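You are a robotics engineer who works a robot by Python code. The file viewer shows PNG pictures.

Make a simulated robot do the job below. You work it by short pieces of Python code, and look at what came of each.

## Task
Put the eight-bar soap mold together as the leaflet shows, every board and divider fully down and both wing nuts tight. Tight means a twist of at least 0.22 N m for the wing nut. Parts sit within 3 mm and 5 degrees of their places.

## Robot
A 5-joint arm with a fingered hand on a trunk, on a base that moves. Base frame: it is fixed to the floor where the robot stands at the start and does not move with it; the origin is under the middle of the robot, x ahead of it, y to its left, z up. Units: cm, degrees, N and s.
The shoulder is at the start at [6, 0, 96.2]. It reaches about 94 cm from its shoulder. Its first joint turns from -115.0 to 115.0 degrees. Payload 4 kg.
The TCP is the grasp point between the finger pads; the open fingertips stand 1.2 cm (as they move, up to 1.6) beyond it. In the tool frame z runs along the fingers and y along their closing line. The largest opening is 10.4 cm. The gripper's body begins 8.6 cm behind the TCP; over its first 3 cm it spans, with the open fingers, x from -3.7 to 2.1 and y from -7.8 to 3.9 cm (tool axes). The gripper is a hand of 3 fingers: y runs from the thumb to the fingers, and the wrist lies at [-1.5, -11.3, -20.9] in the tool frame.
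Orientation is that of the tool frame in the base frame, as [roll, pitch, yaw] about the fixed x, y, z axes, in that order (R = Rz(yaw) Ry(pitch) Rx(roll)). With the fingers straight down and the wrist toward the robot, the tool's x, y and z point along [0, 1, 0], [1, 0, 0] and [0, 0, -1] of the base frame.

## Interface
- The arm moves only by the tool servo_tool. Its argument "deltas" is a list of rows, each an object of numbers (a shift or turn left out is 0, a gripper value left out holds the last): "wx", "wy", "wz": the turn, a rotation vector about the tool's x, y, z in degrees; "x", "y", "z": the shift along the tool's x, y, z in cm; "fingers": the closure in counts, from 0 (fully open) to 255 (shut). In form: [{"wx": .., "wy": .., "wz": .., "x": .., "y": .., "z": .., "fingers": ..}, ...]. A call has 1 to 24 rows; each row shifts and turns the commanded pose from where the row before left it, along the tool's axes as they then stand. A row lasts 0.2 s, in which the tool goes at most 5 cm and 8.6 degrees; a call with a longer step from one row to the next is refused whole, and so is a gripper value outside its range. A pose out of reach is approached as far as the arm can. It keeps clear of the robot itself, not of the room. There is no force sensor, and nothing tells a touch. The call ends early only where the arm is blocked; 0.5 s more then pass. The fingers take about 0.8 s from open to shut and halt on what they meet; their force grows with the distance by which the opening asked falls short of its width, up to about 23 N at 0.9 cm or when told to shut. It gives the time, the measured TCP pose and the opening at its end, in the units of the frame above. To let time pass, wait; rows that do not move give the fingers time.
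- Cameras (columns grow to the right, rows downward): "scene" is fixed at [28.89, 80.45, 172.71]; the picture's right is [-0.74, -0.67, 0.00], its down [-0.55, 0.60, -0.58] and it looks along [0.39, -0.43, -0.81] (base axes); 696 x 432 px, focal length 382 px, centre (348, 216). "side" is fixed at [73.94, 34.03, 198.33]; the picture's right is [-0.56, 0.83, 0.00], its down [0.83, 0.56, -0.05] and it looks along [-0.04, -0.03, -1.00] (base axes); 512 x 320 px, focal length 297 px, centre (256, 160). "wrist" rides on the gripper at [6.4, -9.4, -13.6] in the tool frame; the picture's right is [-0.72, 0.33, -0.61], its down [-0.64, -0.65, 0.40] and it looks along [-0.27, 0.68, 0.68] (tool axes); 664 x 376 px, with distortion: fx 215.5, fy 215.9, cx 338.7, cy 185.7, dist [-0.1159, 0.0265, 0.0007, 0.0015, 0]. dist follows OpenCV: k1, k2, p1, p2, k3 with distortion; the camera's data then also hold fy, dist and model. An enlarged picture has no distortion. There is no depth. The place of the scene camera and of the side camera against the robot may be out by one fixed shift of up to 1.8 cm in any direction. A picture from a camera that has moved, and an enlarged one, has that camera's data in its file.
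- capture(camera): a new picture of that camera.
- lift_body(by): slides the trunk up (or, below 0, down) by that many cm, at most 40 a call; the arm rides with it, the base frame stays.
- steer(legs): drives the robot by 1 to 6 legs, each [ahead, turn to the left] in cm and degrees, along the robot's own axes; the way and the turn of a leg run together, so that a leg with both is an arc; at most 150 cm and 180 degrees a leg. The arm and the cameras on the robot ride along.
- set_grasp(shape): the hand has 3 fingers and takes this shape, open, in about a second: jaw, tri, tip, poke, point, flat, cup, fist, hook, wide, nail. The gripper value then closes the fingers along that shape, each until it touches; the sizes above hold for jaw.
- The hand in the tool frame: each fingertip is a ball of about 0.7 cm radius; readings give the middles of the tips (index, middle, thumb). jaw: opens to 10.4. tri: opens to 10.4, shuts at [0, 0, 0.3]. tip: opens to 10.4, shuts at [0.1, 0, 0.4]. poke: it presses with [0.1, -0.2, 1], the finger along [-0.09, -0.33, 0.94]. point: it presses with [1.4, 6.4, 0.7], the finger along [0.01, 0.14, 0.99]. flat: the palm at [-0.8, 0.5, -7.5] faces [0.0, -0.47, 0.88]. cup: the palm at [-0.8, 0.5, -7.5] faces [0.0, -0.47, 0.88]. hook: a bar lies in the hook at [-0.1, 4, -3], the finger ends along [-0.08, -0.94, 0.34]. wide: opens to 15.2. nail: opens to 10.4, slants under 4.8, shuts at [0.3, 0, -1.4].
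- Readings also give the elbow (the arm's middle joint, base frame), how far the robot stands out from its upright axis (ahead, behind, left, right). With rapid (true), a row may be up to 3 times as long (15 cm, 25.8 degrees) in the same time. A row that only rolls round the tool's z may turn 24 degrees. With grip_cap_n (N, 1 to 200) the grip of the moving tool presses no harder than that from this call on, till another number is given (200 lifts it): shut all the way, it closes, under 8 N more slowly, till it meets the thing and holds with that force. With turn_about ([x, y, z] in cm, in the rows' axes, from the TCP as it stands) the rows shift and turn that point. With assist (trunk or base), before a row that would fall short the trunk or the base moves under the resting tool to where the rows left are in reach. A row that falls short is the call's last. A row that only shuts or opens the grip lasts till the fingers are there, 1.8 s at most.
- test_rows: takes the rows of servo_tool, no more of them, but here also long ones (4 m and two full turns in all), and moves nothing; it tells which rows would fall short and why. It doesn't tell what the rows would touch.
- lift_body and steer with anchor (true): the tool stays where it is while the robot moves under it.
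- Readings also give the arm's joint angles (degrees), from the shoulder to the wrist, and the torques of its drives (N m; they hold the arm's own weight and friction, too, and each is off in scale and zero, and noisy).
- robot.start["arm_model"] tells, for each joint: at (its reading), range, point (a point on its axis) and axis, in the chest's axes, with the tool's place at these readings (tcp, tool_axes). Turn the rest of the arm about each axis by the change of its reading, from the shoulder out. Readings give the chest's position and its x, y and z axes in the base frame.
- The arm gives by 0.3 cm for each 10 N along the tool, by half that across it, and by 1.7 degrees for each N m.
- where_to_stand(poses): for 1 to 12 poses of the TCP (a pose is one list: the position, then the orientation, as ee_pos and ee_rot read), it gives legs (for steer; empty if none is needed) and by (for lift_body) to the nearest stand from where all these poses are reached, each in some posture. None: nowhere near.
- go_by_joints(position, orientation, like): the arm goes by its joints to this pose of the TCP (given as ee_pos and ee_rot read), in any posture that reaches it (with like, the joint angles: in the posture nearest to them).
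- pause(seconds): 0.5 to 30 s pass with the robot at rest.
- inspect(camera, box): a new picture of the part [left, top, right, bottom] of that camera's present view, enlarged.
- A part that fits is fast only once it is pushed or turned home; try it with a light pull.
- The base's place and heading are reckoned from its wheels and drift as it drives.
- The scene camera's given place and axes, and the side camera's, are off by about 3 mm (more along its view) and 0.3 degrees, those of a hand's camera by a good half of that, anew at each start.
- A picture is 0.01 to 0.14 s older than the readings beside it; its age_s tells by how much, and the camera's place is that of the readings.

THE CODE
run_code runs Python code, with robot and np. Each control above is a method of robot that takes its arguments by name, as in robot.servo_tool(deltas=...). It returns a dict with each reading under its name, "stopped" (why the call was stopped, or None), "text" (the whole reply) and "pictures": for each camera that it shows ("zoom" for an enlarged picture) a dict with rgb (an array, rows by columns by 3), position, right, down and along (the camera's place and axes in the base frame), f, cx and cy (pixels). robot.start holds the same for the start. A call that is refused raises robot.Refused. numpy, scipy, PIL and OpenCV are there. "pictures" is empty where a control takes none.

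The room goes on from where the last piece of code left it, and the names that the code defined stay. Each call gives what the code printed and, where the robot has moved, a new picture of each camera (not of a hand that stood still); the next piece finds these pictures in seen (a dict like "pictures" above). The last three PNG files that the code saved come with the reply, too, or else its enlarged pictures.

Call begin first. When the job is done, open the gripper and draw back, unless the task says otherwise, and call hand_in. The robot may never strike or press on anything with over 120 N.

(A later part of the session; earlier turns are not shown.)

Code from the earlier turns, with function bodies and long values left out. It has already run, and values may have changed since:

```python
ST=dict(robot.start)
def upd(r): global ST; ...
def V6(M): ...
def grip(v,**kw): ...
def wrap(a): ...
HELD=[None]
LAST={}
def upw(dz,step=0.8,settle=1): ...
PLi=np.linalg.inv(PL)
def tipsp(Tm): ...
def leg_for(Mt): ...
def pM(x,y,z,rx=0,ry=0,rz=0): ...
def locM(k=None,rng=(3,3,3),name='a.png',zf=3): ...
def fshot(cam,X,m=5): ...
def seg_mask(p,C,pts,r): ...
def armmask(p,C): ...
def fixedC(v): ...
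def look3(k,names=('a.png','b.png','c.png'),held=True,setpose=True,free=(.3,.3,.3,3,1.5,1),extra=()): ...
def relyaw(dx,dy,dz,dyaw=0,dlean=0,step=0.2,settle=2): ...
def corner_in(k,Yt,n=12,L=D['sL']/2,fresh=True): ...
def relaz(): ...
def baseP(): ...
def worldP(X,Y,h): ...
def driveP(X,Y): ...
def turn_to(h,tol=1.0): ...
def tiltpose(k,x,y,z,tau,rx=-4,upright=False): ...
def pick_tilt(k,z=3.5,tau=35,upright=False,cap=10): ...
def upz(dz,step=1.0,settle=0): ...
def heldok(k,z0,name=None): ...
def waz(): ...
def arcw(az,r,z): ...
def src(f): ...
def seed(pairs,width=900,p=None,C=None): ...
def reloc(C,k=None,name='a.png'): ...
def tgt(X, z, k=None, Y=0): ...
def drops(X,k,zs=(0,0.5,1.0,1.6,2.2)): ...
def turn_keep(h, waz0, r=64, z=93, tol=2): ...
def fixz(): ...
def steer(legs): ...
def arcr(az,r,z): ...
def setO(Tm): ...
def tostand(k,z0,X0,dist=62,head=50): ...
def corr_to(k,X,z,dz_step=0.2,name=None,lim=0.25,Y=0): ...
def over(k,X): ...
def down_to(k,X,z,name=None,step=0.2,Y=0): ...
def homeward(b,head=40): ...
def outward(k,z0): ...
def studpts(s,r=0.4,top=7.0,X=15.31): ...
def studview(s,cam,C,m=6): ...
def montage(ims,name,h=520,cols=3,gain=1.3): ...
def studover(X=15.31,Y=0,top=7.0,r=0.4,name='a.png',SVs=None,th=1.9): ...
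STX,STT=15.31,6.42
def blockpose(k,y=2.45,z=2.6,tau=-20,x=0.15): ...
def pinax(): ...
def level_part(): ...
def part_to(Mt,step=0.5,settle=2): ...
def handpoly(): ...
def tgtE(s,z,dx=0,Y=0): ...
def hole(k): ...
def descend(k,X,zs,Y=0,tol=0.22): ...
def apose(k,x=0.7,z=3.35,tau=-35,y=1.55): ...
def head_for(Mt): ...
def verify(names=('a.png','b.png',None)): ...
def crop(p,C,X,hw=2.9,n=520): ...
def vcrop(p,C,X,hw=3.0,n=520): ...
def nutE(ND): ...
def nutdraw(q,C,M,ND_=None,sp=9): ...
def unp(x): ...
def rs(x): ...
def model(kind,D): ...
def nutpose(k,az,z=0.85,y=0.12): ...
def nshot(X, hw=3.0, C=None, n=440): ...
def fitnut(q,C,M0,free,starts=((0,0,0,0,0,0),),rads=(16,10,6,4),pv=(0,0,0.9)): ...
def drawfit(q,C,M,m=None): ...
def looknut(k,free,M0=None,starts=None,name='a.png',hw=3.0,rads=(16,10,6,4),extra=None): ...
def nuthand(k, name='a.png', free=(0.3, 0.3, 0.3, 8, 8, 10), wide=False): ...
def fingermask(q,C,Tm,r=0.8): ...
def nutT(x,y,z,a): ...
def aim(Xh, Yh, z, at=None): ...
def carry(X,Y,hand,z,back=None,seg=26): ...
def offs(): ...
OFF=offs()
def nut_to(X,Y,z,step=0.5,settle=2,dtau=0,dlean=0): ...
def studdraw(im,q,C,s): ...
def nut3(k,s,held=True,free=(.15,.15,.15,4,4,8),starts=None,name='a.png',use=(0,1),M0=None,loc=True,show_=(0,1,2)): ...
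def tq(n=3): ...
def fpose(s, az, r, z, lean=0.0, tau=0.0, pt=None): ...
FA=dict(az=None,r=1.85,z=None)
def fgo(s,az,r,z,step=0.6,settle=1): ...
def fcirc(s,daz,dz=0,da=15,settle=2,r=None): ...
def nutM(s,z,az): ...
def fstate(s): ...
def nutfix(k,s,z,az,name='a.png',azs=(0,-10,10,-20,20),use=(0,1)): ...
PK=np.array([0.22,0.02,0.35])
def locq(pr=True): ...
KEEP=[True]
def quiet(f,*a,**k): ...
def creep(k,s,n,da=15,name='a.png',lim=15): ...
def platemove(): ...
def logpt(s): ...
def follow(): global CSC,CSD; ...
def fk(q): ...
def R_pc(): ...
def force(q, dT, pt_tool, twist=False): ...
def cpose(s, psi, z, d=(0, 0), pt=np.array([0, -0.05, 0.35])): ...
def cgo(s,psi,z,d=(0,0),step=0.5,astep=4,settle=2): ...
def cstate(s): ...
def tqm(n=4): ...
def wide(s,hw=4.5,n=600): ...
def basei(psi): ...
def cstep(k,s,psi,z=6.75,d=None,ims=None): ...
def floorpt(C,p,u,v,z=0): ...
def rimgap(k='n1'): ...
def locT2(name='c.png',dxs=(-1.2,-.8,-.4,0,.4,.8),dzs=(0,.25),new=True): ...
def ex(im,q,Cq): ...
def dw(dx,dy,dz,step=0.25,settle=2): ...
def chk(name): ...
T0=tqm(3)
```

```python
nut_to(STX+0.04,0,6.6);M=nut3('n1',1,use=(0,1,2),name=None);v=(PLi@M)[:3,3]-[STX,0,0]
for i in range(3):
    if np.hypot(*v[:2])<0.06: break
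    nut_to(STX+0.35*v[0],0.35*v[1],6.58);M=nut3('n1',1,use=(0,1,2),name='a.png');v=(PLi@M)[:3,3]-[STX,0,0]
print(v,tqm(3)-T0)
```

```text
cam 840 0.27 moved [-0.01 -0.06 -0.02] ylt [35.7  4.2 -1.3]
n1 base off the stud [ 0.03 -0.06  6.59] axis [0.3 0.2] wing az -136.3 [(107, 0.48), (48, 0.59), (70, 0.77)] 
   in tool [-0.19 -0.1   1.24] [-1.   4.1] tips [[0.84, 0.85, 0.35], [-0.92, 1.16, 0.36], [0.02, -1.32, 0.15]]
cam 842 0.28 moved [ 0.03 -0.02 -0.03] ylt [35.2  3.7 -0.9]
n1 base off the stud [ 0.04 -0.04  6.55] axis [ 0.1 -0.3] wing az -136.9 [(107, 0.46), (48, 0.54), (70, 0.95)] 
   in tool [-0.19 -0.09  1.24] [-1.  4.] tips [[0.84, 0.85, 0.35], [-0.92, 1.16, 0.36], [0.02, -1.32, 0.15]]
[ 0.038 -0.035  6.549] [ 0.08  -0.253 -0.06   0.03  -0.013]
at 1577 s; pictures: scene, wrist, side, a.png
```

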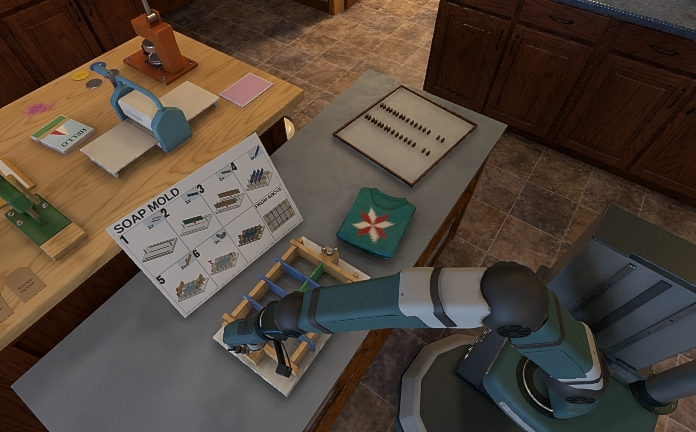

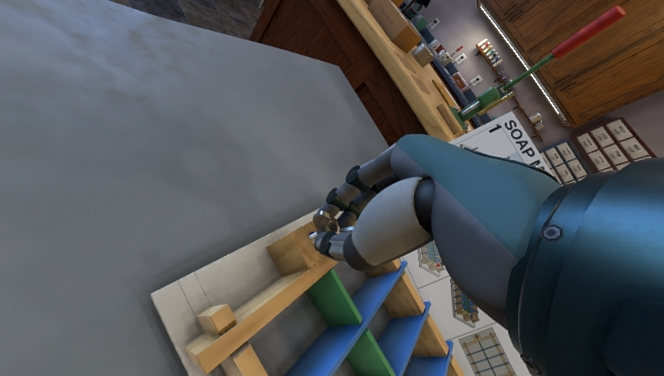

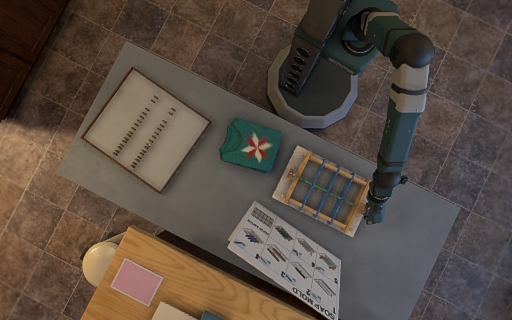

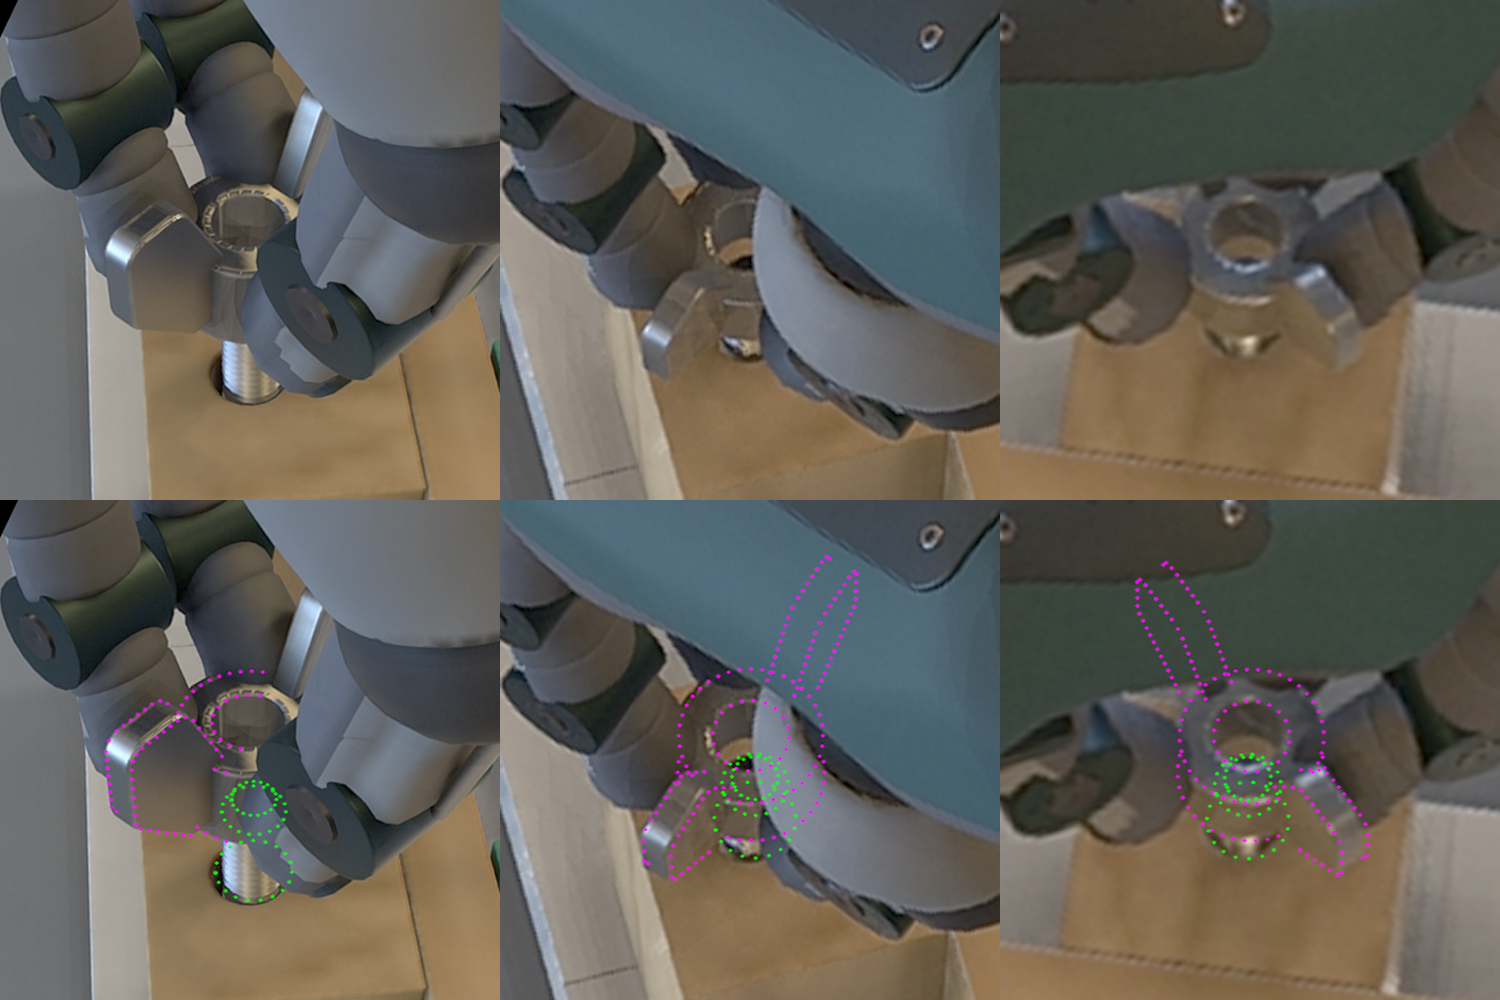

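```python
zc=6.55
for i in range(6):
    upw(-0.2 if i<5 else -0.1,step=0.1,settle=2);zc-=0.2 if i<5 else 0.1
    M=quiet(nut3,'n1',1,use=(0,1,2),name='a.png',starts=[(0,0,0,0,0,0),(0,0,.15,0,0,0),(0,0,0,3,0,0),(0,0,0,-3,0,0)]);Mp=PLi@M;v=Mp[:3,3]-[STX,0,0];dT=tqm(2)-T0
    print(round(zc,2),np.round(v,2),np.round(np.degrees(Mp[:2,2]),1),np.round(HELD[0][:3,3],2),np.round(dT,2),ST['fingertips'])
    if v[2]-zc>0.15 or np.degrees(np.hypot(*Mp[:2,2]))>4 or abs(dT[1])>2.5: break
```

```text
6.35 [-0.04 -0.12  6.36] [ 0.1 -0.4] [-0.2  -0.09  1.25] [ 0.02  0.09 -0.27  0.03 -0.  ] [[0.84, 0.85, 0.35], [-0.92, 1.16, 0.36], [0.02, -1.32, 0.15]]
6.15 [ 0.1  -0.05  6.19] [-0.1 -0.6] [-0.19 -0.09  1.26] [ 0.08 -0.28 -0.04  0.04 -0.  ] [[0.84, 0.85, 0.35], [-0.92, 1.16, 0.36], [0.02, -1.32, 0.15]]
5.95 [ 0.08 -0.06  6.06] [ 0.9 -0.9] [-0.2  -0.1   1.24] [-0.15  0.11  0.13  0.    0.  ] [[0.84, 0.85, 0.35], [-0.92, 1.16, 0.36], [0.02, -1.32, 0.15]]
5.75 [ 0.03 -0.09  5.8 ] [ 0.  -1.8] [-0.16 -0.14  1.24] [ 0.28 -0.06 -0.86 -0.32 -0.01] [[0.78, 0.87, 0.42], [-0.82, 1.04, 0.4], [0.02, -1.32, 0.15]]
5.55 [-0.01 -0.06  5.54] [ 1.6 -1.3] [-0.16 -0.19  1.3 ] [-0.14 -0.22 -0.53 -0.19  0.01] [[0.98, 0.91, 0.42], [-0.82, 1.04, 0.4], [0.0, -1.41, 0.29]]
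5.45 [-0.01 -0.04  5.41] [ 0.1 -0.7] [-0.14 -0.19  1.33] [-0.56 -0.17 -0.32 -0.25  0.04] [[0.96, 0.81, 0.37], [-0.82, 1.04, 0.4], [0.0, -1.41, 0.29]]
at 1586 s; pictures: scene, wrist, side, a.png
```

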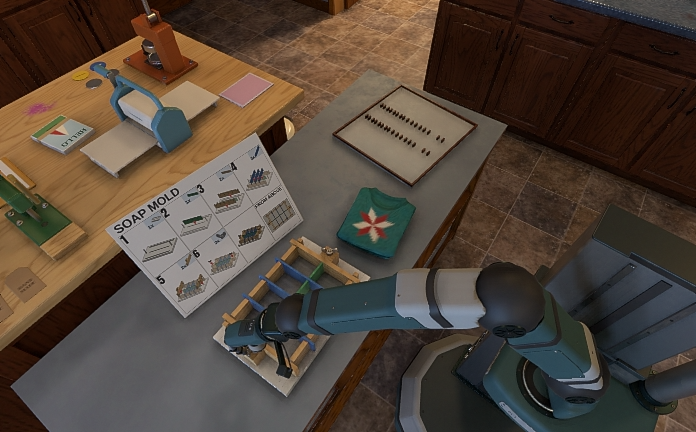

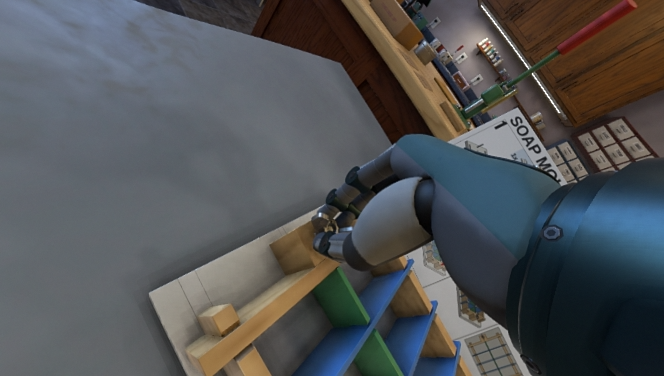

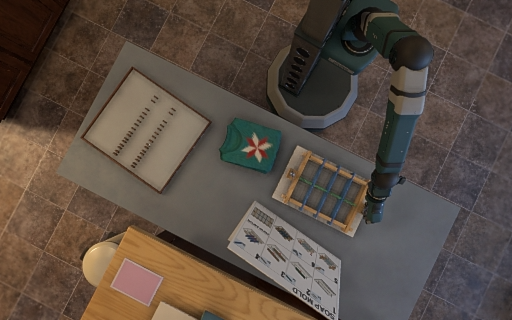

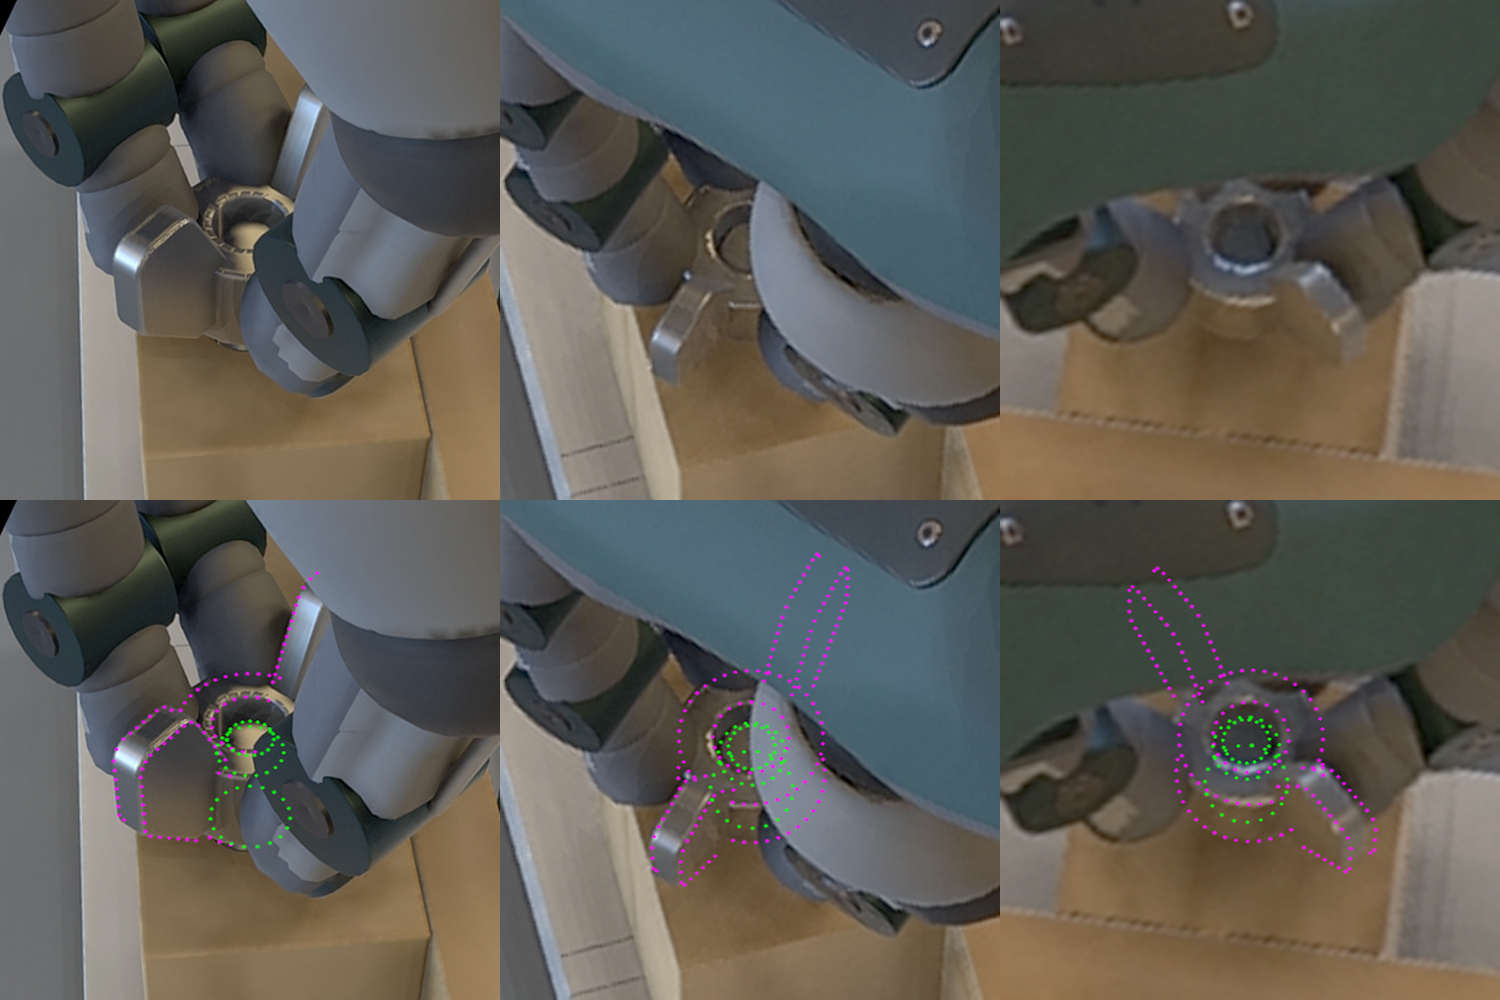

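```python
grip(175);upw(4.0,step=0.6,settle=2)
M=nut3('n1',1,held=False,use=(0,1,2),name='a.png');print(V6(PLi@M))
upw(3.0);upd(robot.set_grasp(shape='poke'));upd(robot.pause(seconds=1.0));print(ST['fingertips'],PK,ST['shape'])
```

```text
175 w 3.32 [[0.96, 2.31, 0.39], [-0.76, 2.39, 0.43], [-0.04, -2.38, 0.31]]
cam 789 0.24 moved [ 0.08  0.   -0.13] ylt [35.2  3.7 -0.9]
n1 base off the stud [ 0.   -0.03  5.41] axis [-0.8 -0.7] wing az -134.0 [(172, 0.43), (68, 0.54), (96, 0.84)] 
   in tool [-0.14 -0.48  5.19] [-2.   3.9] tips [[0.96, 2.31, 0.39], [-0.76, 2.39, 0.43], [-0.04, -2.38, 0.31]]
[  15.312   -0.032    5.414    0.089    1.097 -134.019]
[[0.29, -0.05, 0.27], [-0.86, -0.4, -4.68], [0.59, -0.38, -4.08]] [0.22 0.02 0.35] poke
at 1593 s; pictures: scene, wrist, side, a.png
```

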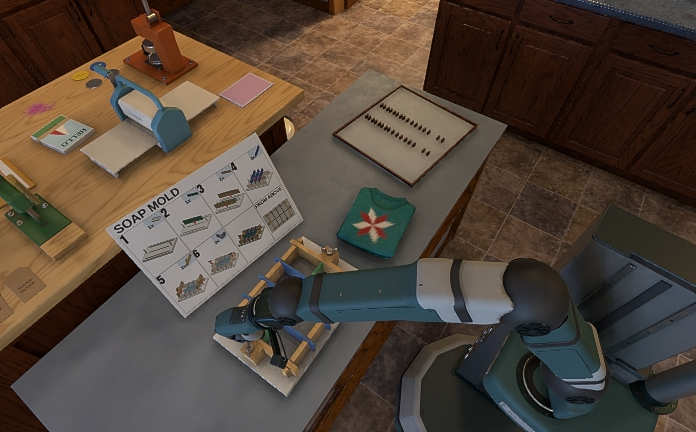

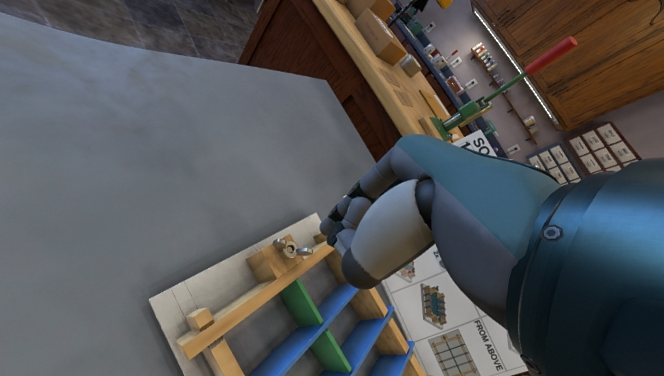

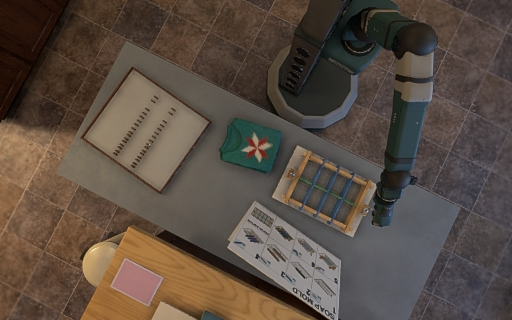

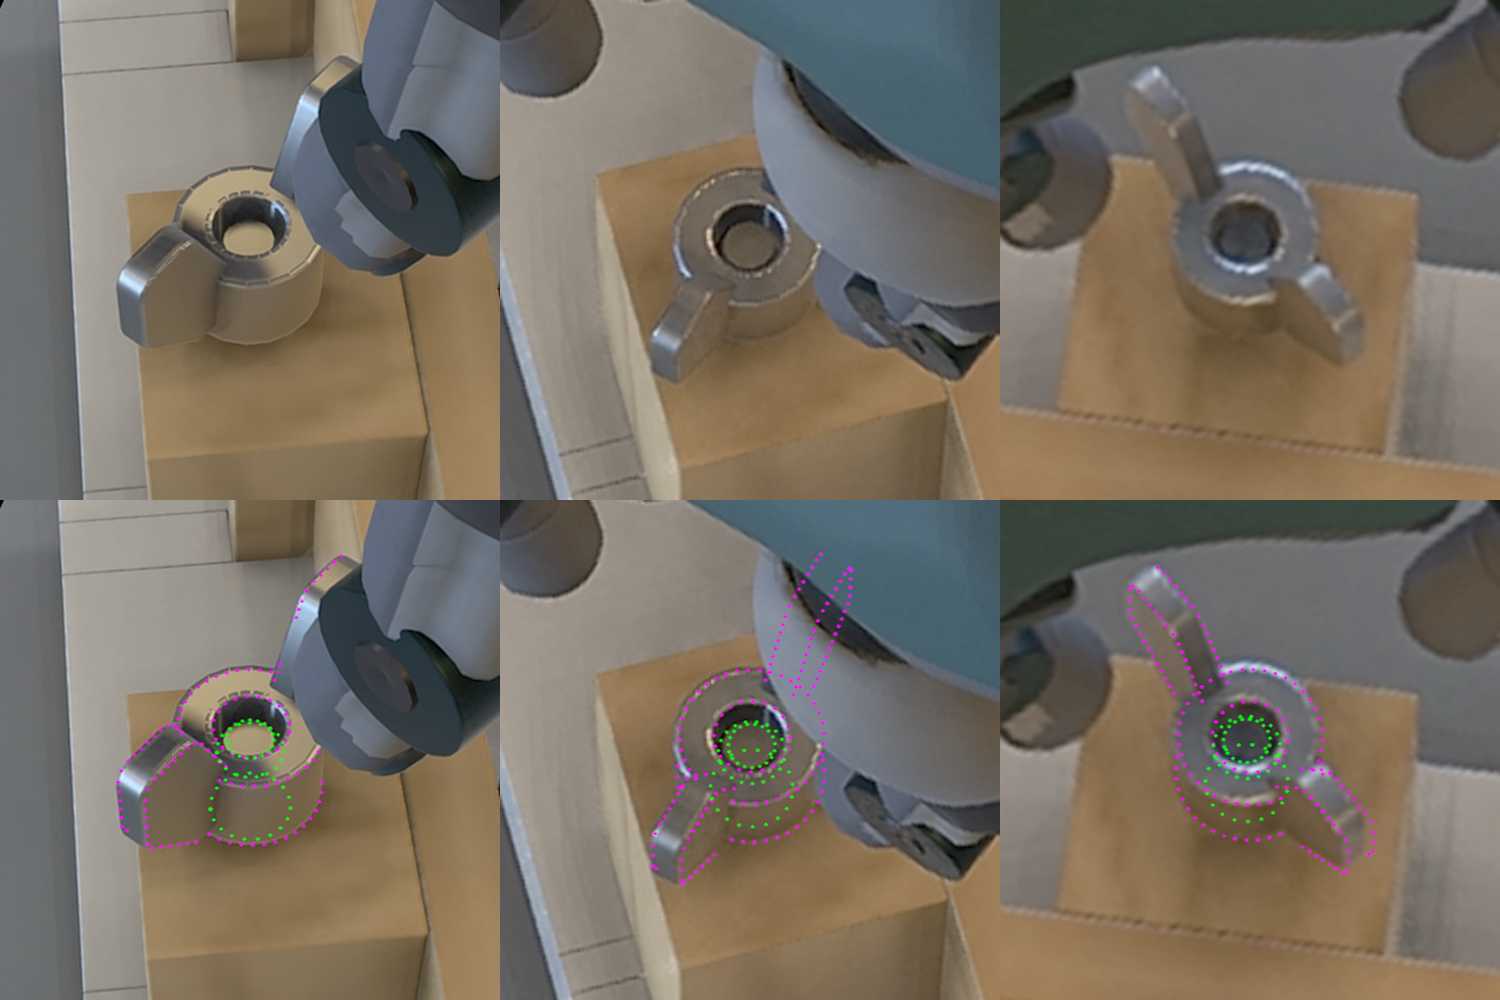

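```python
KEEP[0]=False
fgo(1,-44,1.85,9.5);locq();fstate(1)
fgo(1,-44,1.85,6.95,settle=2);locq();fstate(1);KEEP[0]=True
T0=tqm(3)
fcirc(1,-104,da=13);locq();fstate(1);print(nutfix('n1',1,5.41,FA['az']-25,name='b.png',use=(0,1,2)),tqm(2)-T0)
fcirc(1,-360,da=17,dz=-0.1);fstate(1);print(nutfix('n1',1,5.29,FA['az']-25,use=(0,1,2)),tqm(2)-T0);fstate(1)
```

```text
cam 739 0.27 moved [-0.1   0.06 -0.05] ylt [33.5  0.8  0.4]
   finger az -41.9 r 1.7 z 9.53 asked -44 1.85 9.5
cam 793 0.3 moved [0.09 0.02 0.14] ylt [33.5  0.7  0.5]
   finger az -38.9 r 1.87 z 7.18 asked -44 1.85 6.95
cam 891 0.31 moved [-0.08  0.11 -0.02] ylt [31.4  0.9  0.4]
   finger az -145.0 r 1.87 z 6.93 asked -148 1.85 6.95
cam 892 0.31 moved [-0.08  0.11 -0.02] ylt [31.4  0.8  0.4]
n1 base off the stud [-0.   -0.03  5.42] axis [-0.4  0.1] wing az -173.5 [(271, 0.71), (103, 0.47), (27, 1.25)] 
   in tool [ 2.05 -0.1   1.88] [0.1 0.6] tips [[0.24, 0.25, 0.36], [-0.86, -0.4, -4.68], [0.59, -0.38, -4.08]]
(np.float64(5.415572533960358), np.float64(-173.46424712722856)) [-0.12   1.25   0.7    0.38  -0.027]
   finger az -145.5 r 1.98 z 6.92 asked -148 1.85 6.85
cam 892 0.29 moved [-0.05 -0.04  0.  ] ylt [31.2  0.8  0.6]
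n1 base off the stud [-0.   -0.04  5.28] axis [-0.6  0.1] wing az -169.8 [(265, 0.8), (97, 0.38), (37, 1.26)] 
   in tool [ 2.07 -0.25  1.94] [0.1 0.5] tips [[0.13, 0.25, 0.37], [-0.86, -0.4, -4.68], [0.59, -0.38, -4.08]]
(np.float64(5.279464140940078), np.float64(-169.8106080790116)) [ 0.065  0.645  0.66   0.365 -0.037]
   finger az -141.6 r 2.01 z 6.91 asked -148 1.85 6.85
at 1606 s; pictures: scene, wrist, side, b.png, a.png
```

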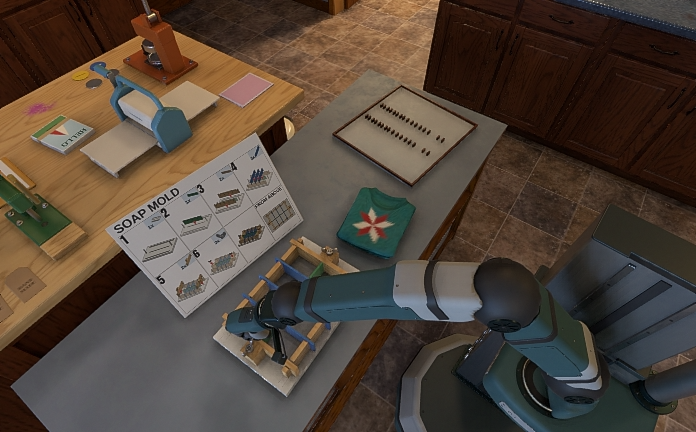

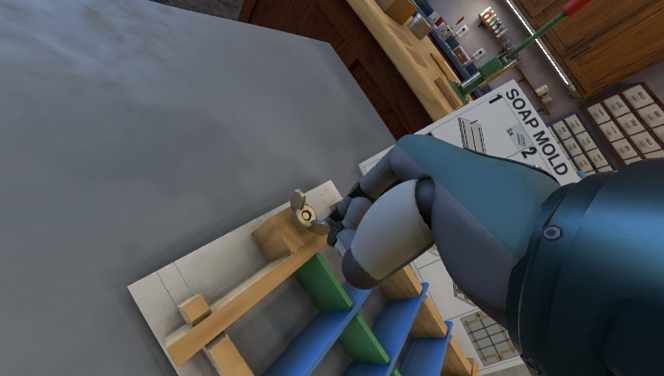

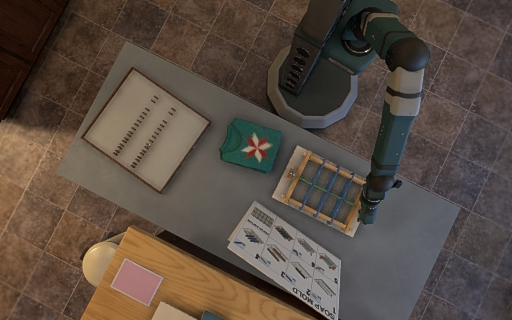

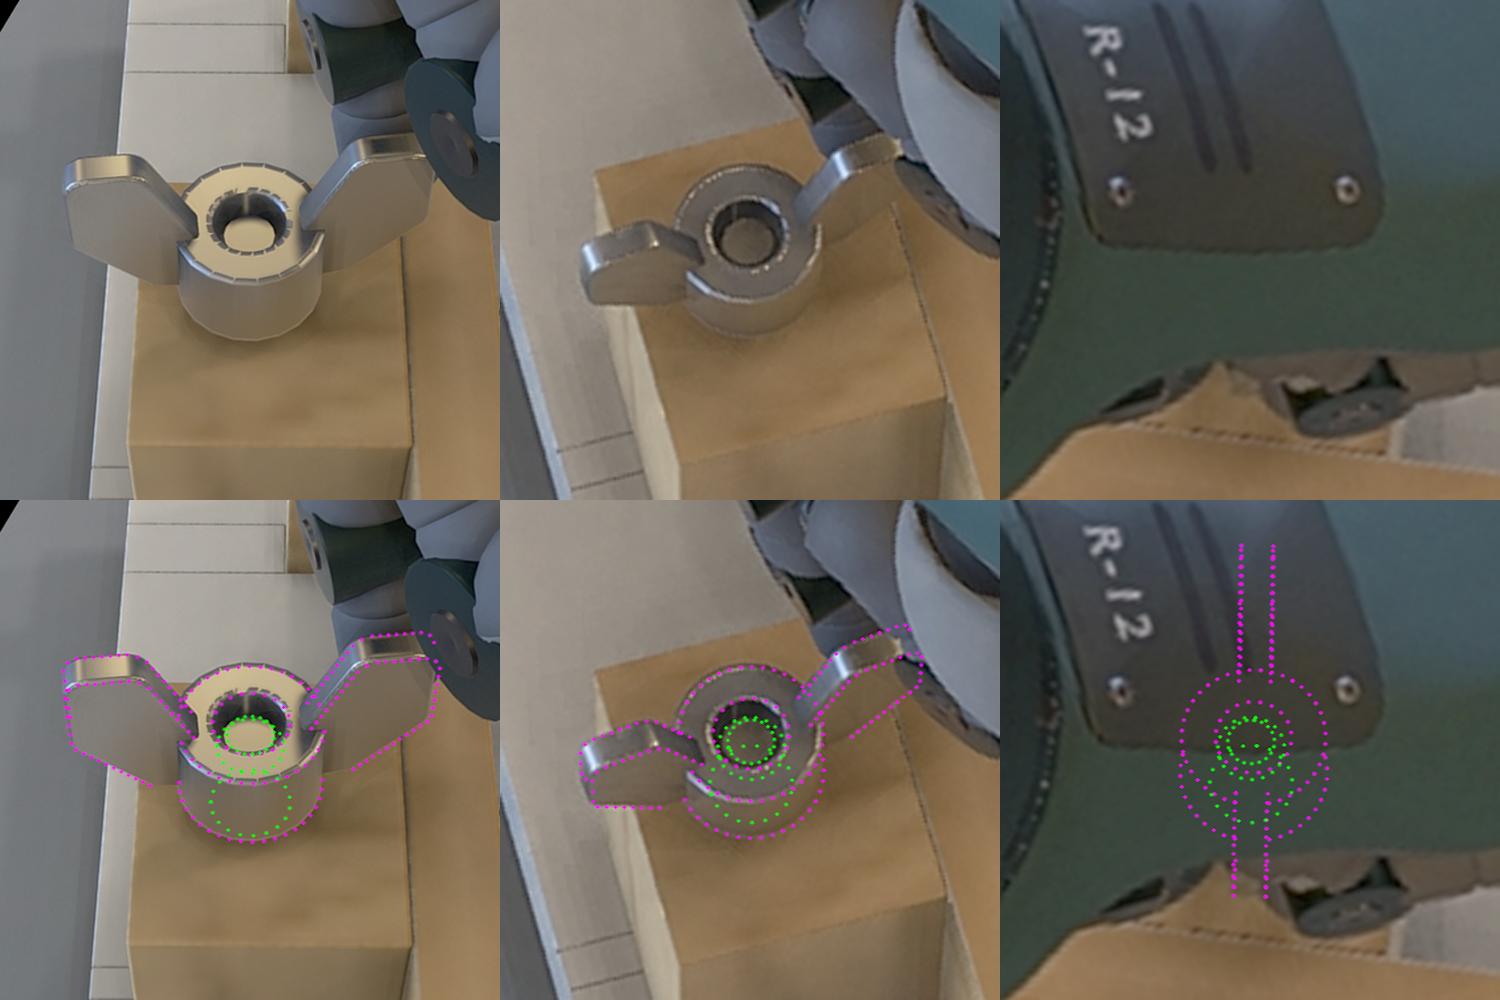

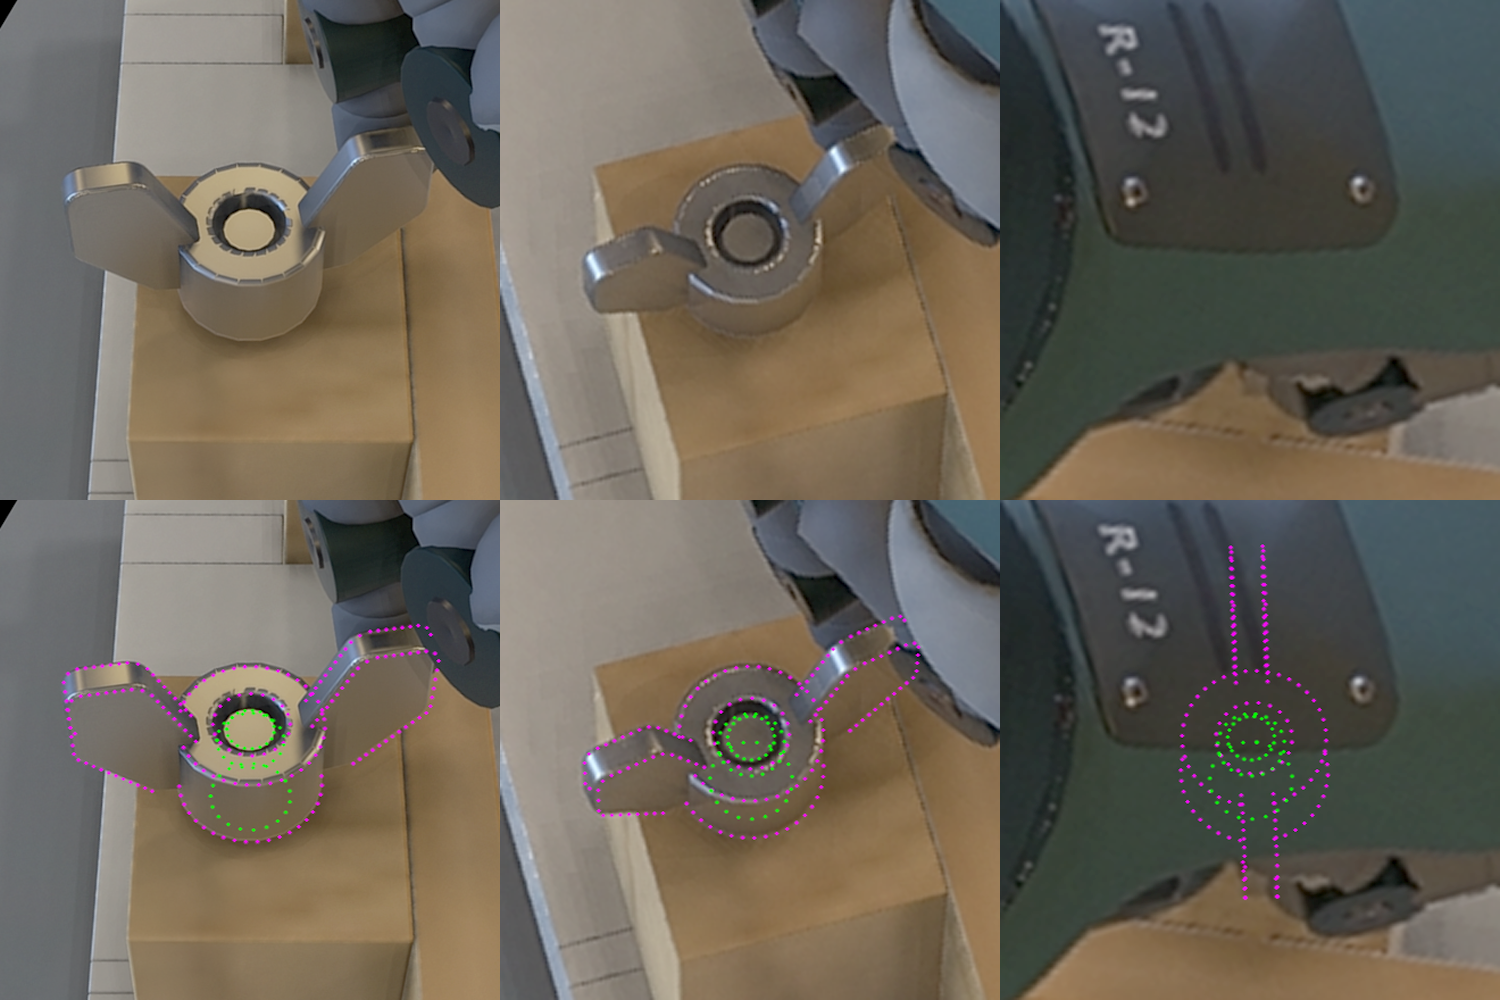

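```python
fcirc(1,-360,da=17,dz=-0.13);print(nutfix('n1',1,5.16,FA['az']-23,use=(0,1)),tqm(2)-T0);fstate(1)
def lagof(s):
    locq(False);t=tipsp(LAST['Tm'])[0]-[s*STX,0,0];return wrap(np.degrees(np.arctan2(t[1],t[0]))-FA['az']),np.hypot(*t[:2]),t[2]
def runin(s,n,da,lim=13):
    for i in range(n):
        fcirc(s,-da,da=10,dz=-0.125*da/360);l,r,z=lagof(s);print(round(wrap(FA['az'])),'lag',round(l,1),'r',round(r,2),'z',round(z,2),np.round(tqm(1)-T0,2))
        if l>lim: return False
    return True
runin(1,4,60)
```

```text
cam 894 0.31 moved [-0.17  0.06 -0.04] ylt [31.4  0.6  0.3]
n1 base off the stud [ 0.   -0.04  5.15] axis [-0.7  0. ] wing az -168.9 [(271, 0.8), (97, 0.35)] 
   in tool [ 2.16 -0.08  1.89] [-0.3  0.3] tips [[0.15, 0.41, 0.36], [-0.86, -0.4, -4.68], [0.59, -0.38, -4.08]]
(np.float64(5.149528595909089), np.float64(-168.89142760534202)) [ 0.25   1.185  0.81   0.485 -0.047]
   finger az -143.7 r 2.07 z 6.57 asked -148 1.85 6.72
152 lag 10.3 r 1.8 z 6.52 [-1.84  2.18  0.69  0.43  0.08]
92 lag 3.4 r 1.67 z 6.84 [-0.87  1.44 -0.42 -0.41  0.08]
32 lag -7.0 r 1.82 z 6.75 [ 0.32  0.92 -1.07 -0.61  0.04]
-28 lag -5.4 r 2.03 z 6.81 [ 0.73 -0.1  -0.36 -0.29  0.  ]
at 1619 s; pictures: scene, wrist, side, a.png
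```

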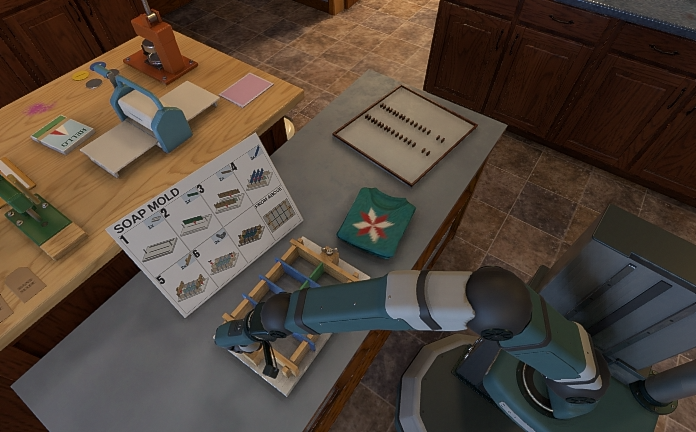

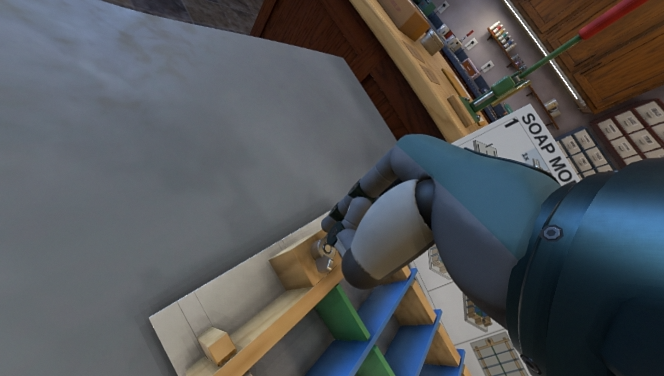

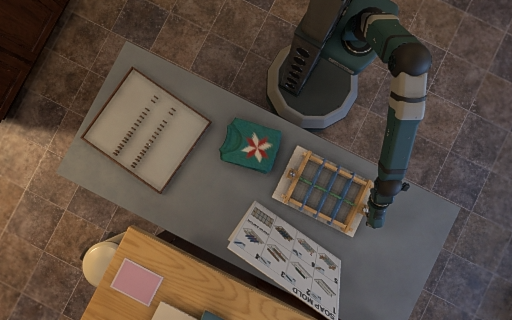

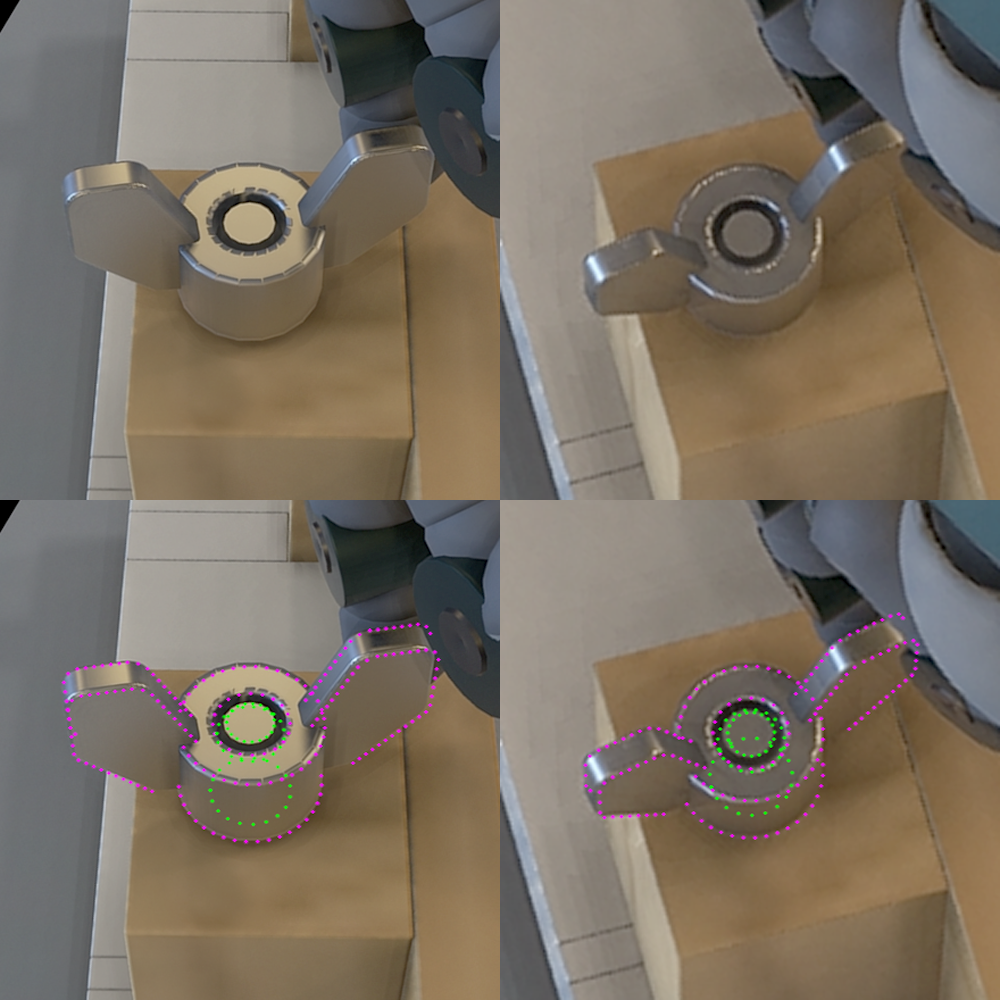

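```python
LOG1=[]
def runin(s,n,da,lim=6.0):
    for i in range(n):
        fcirc(s,-da,da=7,dz=-0.125*da/360);l,r,z=lagof(s);dT=tqm(2)-T0;f,res=force(ST['joint angles'],dT,PK);a=np.radians(FA['az']+l-15);ft=f[0]*np.sin(a)-f[1]*np.cos(a)
        LOG1.append((FA['az'],l,ft));print(round(wrap(FA['az'])),'lag',round(l,1),'r',round(r,2),'z',round(z,2),'F',np.round(f,1),'push',round(ft,1))
        if ft>lim or l>18: return False
    return True
runin(1,6,20)
print(nutfix('n1',1,5.03,FA['az']-23,use=(0,1)))
```

```text
-48 lag -0.8 r 2.14 z 6.82 F [-2.1 -1.7  0. ] push 2.6
-68 lag 1.4 r 2.2 z 6.79 F [-2.4 -1.2 -0.3] push 2.6
-88 lag -0.1 r 2.12 z 6.63 F [-2.3 -0.2 -0.3] push 2.2
-108 lag 5.4 r 2.03 z 6.66 F [-2.   0.1 -1.1] push 1.8
-128 lag 3.5 r 1.99 z 6.62 F [-1.6  0.7 -0.5] push 1.6
-148 lag 7.4 r 1.91 z 6.57 F [-1.2  1.1 -1.3] push 1.5
cam 886 0.3 moved [-0.05  0.02  0.08] ylt [31.4  0.9  0.4]
n1 base off the stud [-0.   -0.04  5.02] axis [-0.6  0. ] wing az -169.5 [(267, 0.75), (98, 0.35)] 
   in tool [ 2.05 -0.19  2.02] [-0.2  0.6] tips [[0.24, 0.3, 0.46], [-0.86, -0.4, -4.68], [0.59, -0.38, -4.08]]
(np.float64(5.017951842482972), np.float64(-169.52791642286888))
at 1630 s; pictures: scene, wrist, side, a.png
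```

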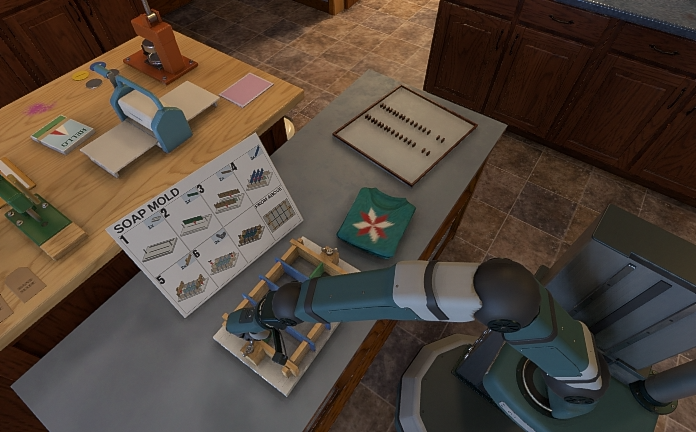

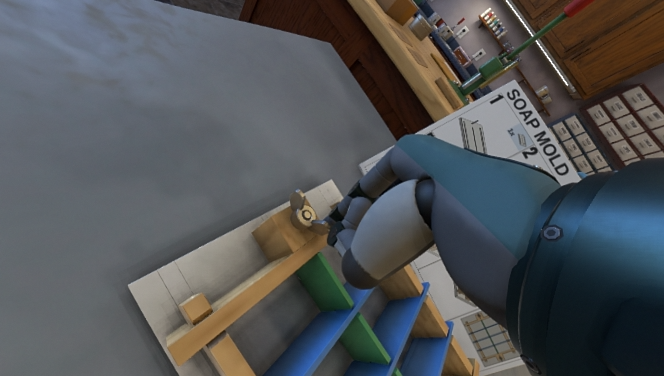

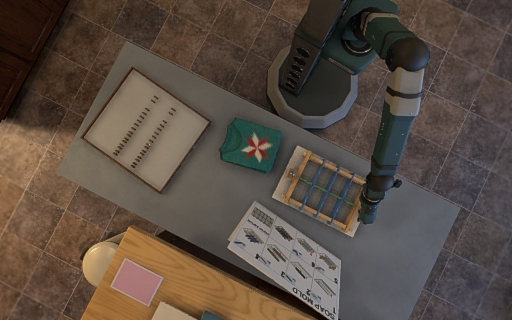

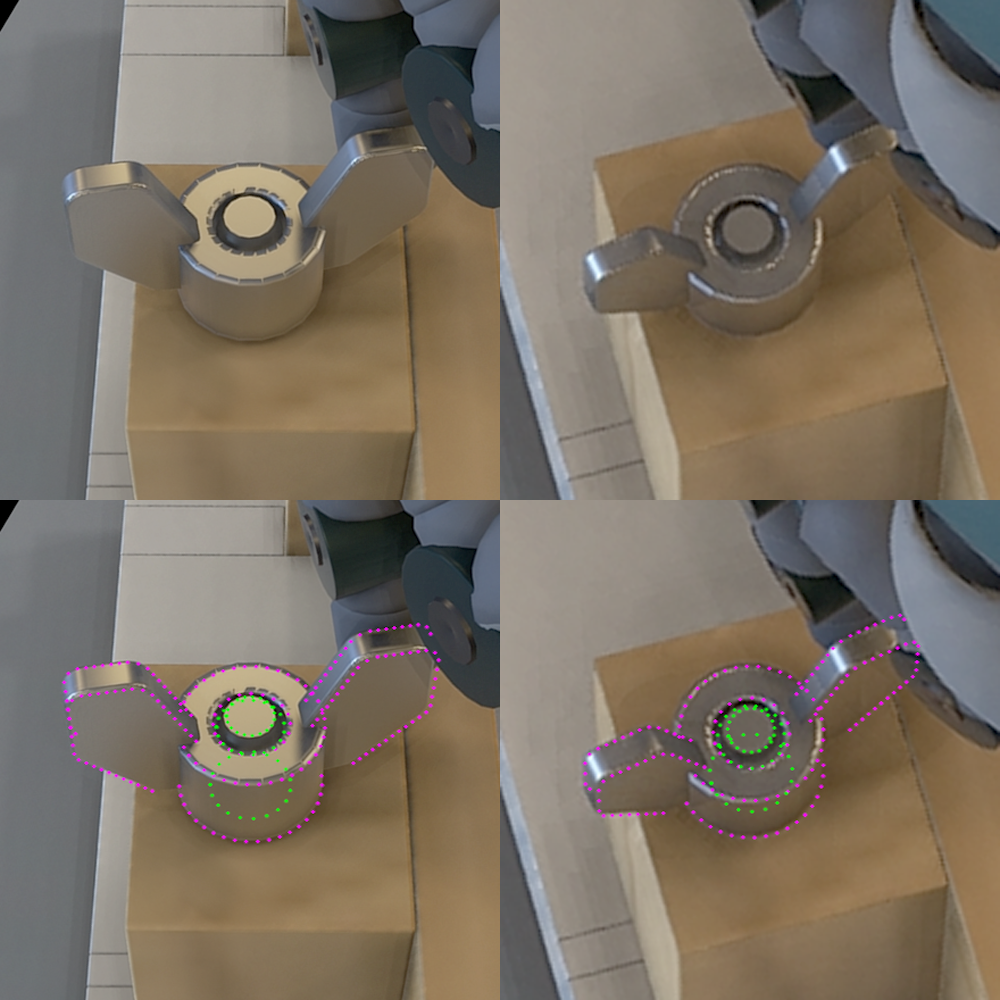

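```python
runin(1,14,15,lim=5.5)
l=LOG1[-1][1];print(nutfix('n1',1,5.0,FA['az']+l-28,use=(0,1)),platemove())
```

```text
-163 lag 10.1 r 1.95 z 6.6 F [-0.4  1.2 -1.7] push 1.2
-178 lag 12.2 r 1.89 z 6.61 F [ 0.4  1.3 -1.6] push 1.3
167 lag 10.5 r 1.79 z 6.55 F [ 1.3  0.6 -2.3] push 0.9
152 lag 6.4 r 1.64 z 6.54 F [ 2.5  1.2 -2.8] push 2.5
137 lag 5.1 r 1.59 z 6.56 F [ 3.   1.1 -3. ] push 3.0
122 lag 1.0 r 1.55 z 6.61 F [ 3.2 -0.  -3.2] push 3.0
107 lag 3.1 r 1.57 z 6.75 F [ 4.2 -0.4 -3.2] push 4.2
92 lag -0.5 r 1.64 z 6.74 F [ 3.8 -1.3 -2.9] push 4.0
77 lag 0.9 r 1.62 z 6.73 F [ 3.9 -1.6 -2.4] push 4.2
62 lag -4.8 r 1.74 z 6.76 F [ 3.  -2.7 -2. ] push 4.0
47 lag -6.7 r 1.78 z 6.79 F [ 2.3 -2.7 -1.7] push 3.4
32 lag -1.3 r 1.69 z 6.73 F [ 1.  -3.6 -0.3] push 3.7
17 lag -3.7 r 1.85 z 6.74 F [ 0.1 -2.8 -1.6] push 2.8
2 lag -8.3 r 1.89 z 6.77 F [ 0.1 -1.3 -0.6] push 1.2
cam 766 0.33 moved [-0.11 -0.    0.21] ylt [34.2  0.6  0.5]
n1 base off the stud [0.   0.01 5.02] axis [-0.3 -0.1] wing az -42.1 [(157, 0.7), (24, 1.21)] 
   in tool [-1.37 -0.74  2.04] [0.2 0.6] tips [[0.23, 0.3, 0.31], [-0.86, -0.4, -4.68], [0.59, -0.38, -4.08]]
(np.float64(5.022685313067271), np.float64(-42.10481067756872)) [-0.021  0.034 -0.024]
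at 1654 s; pictures: scene, wrist, side, a.png
```

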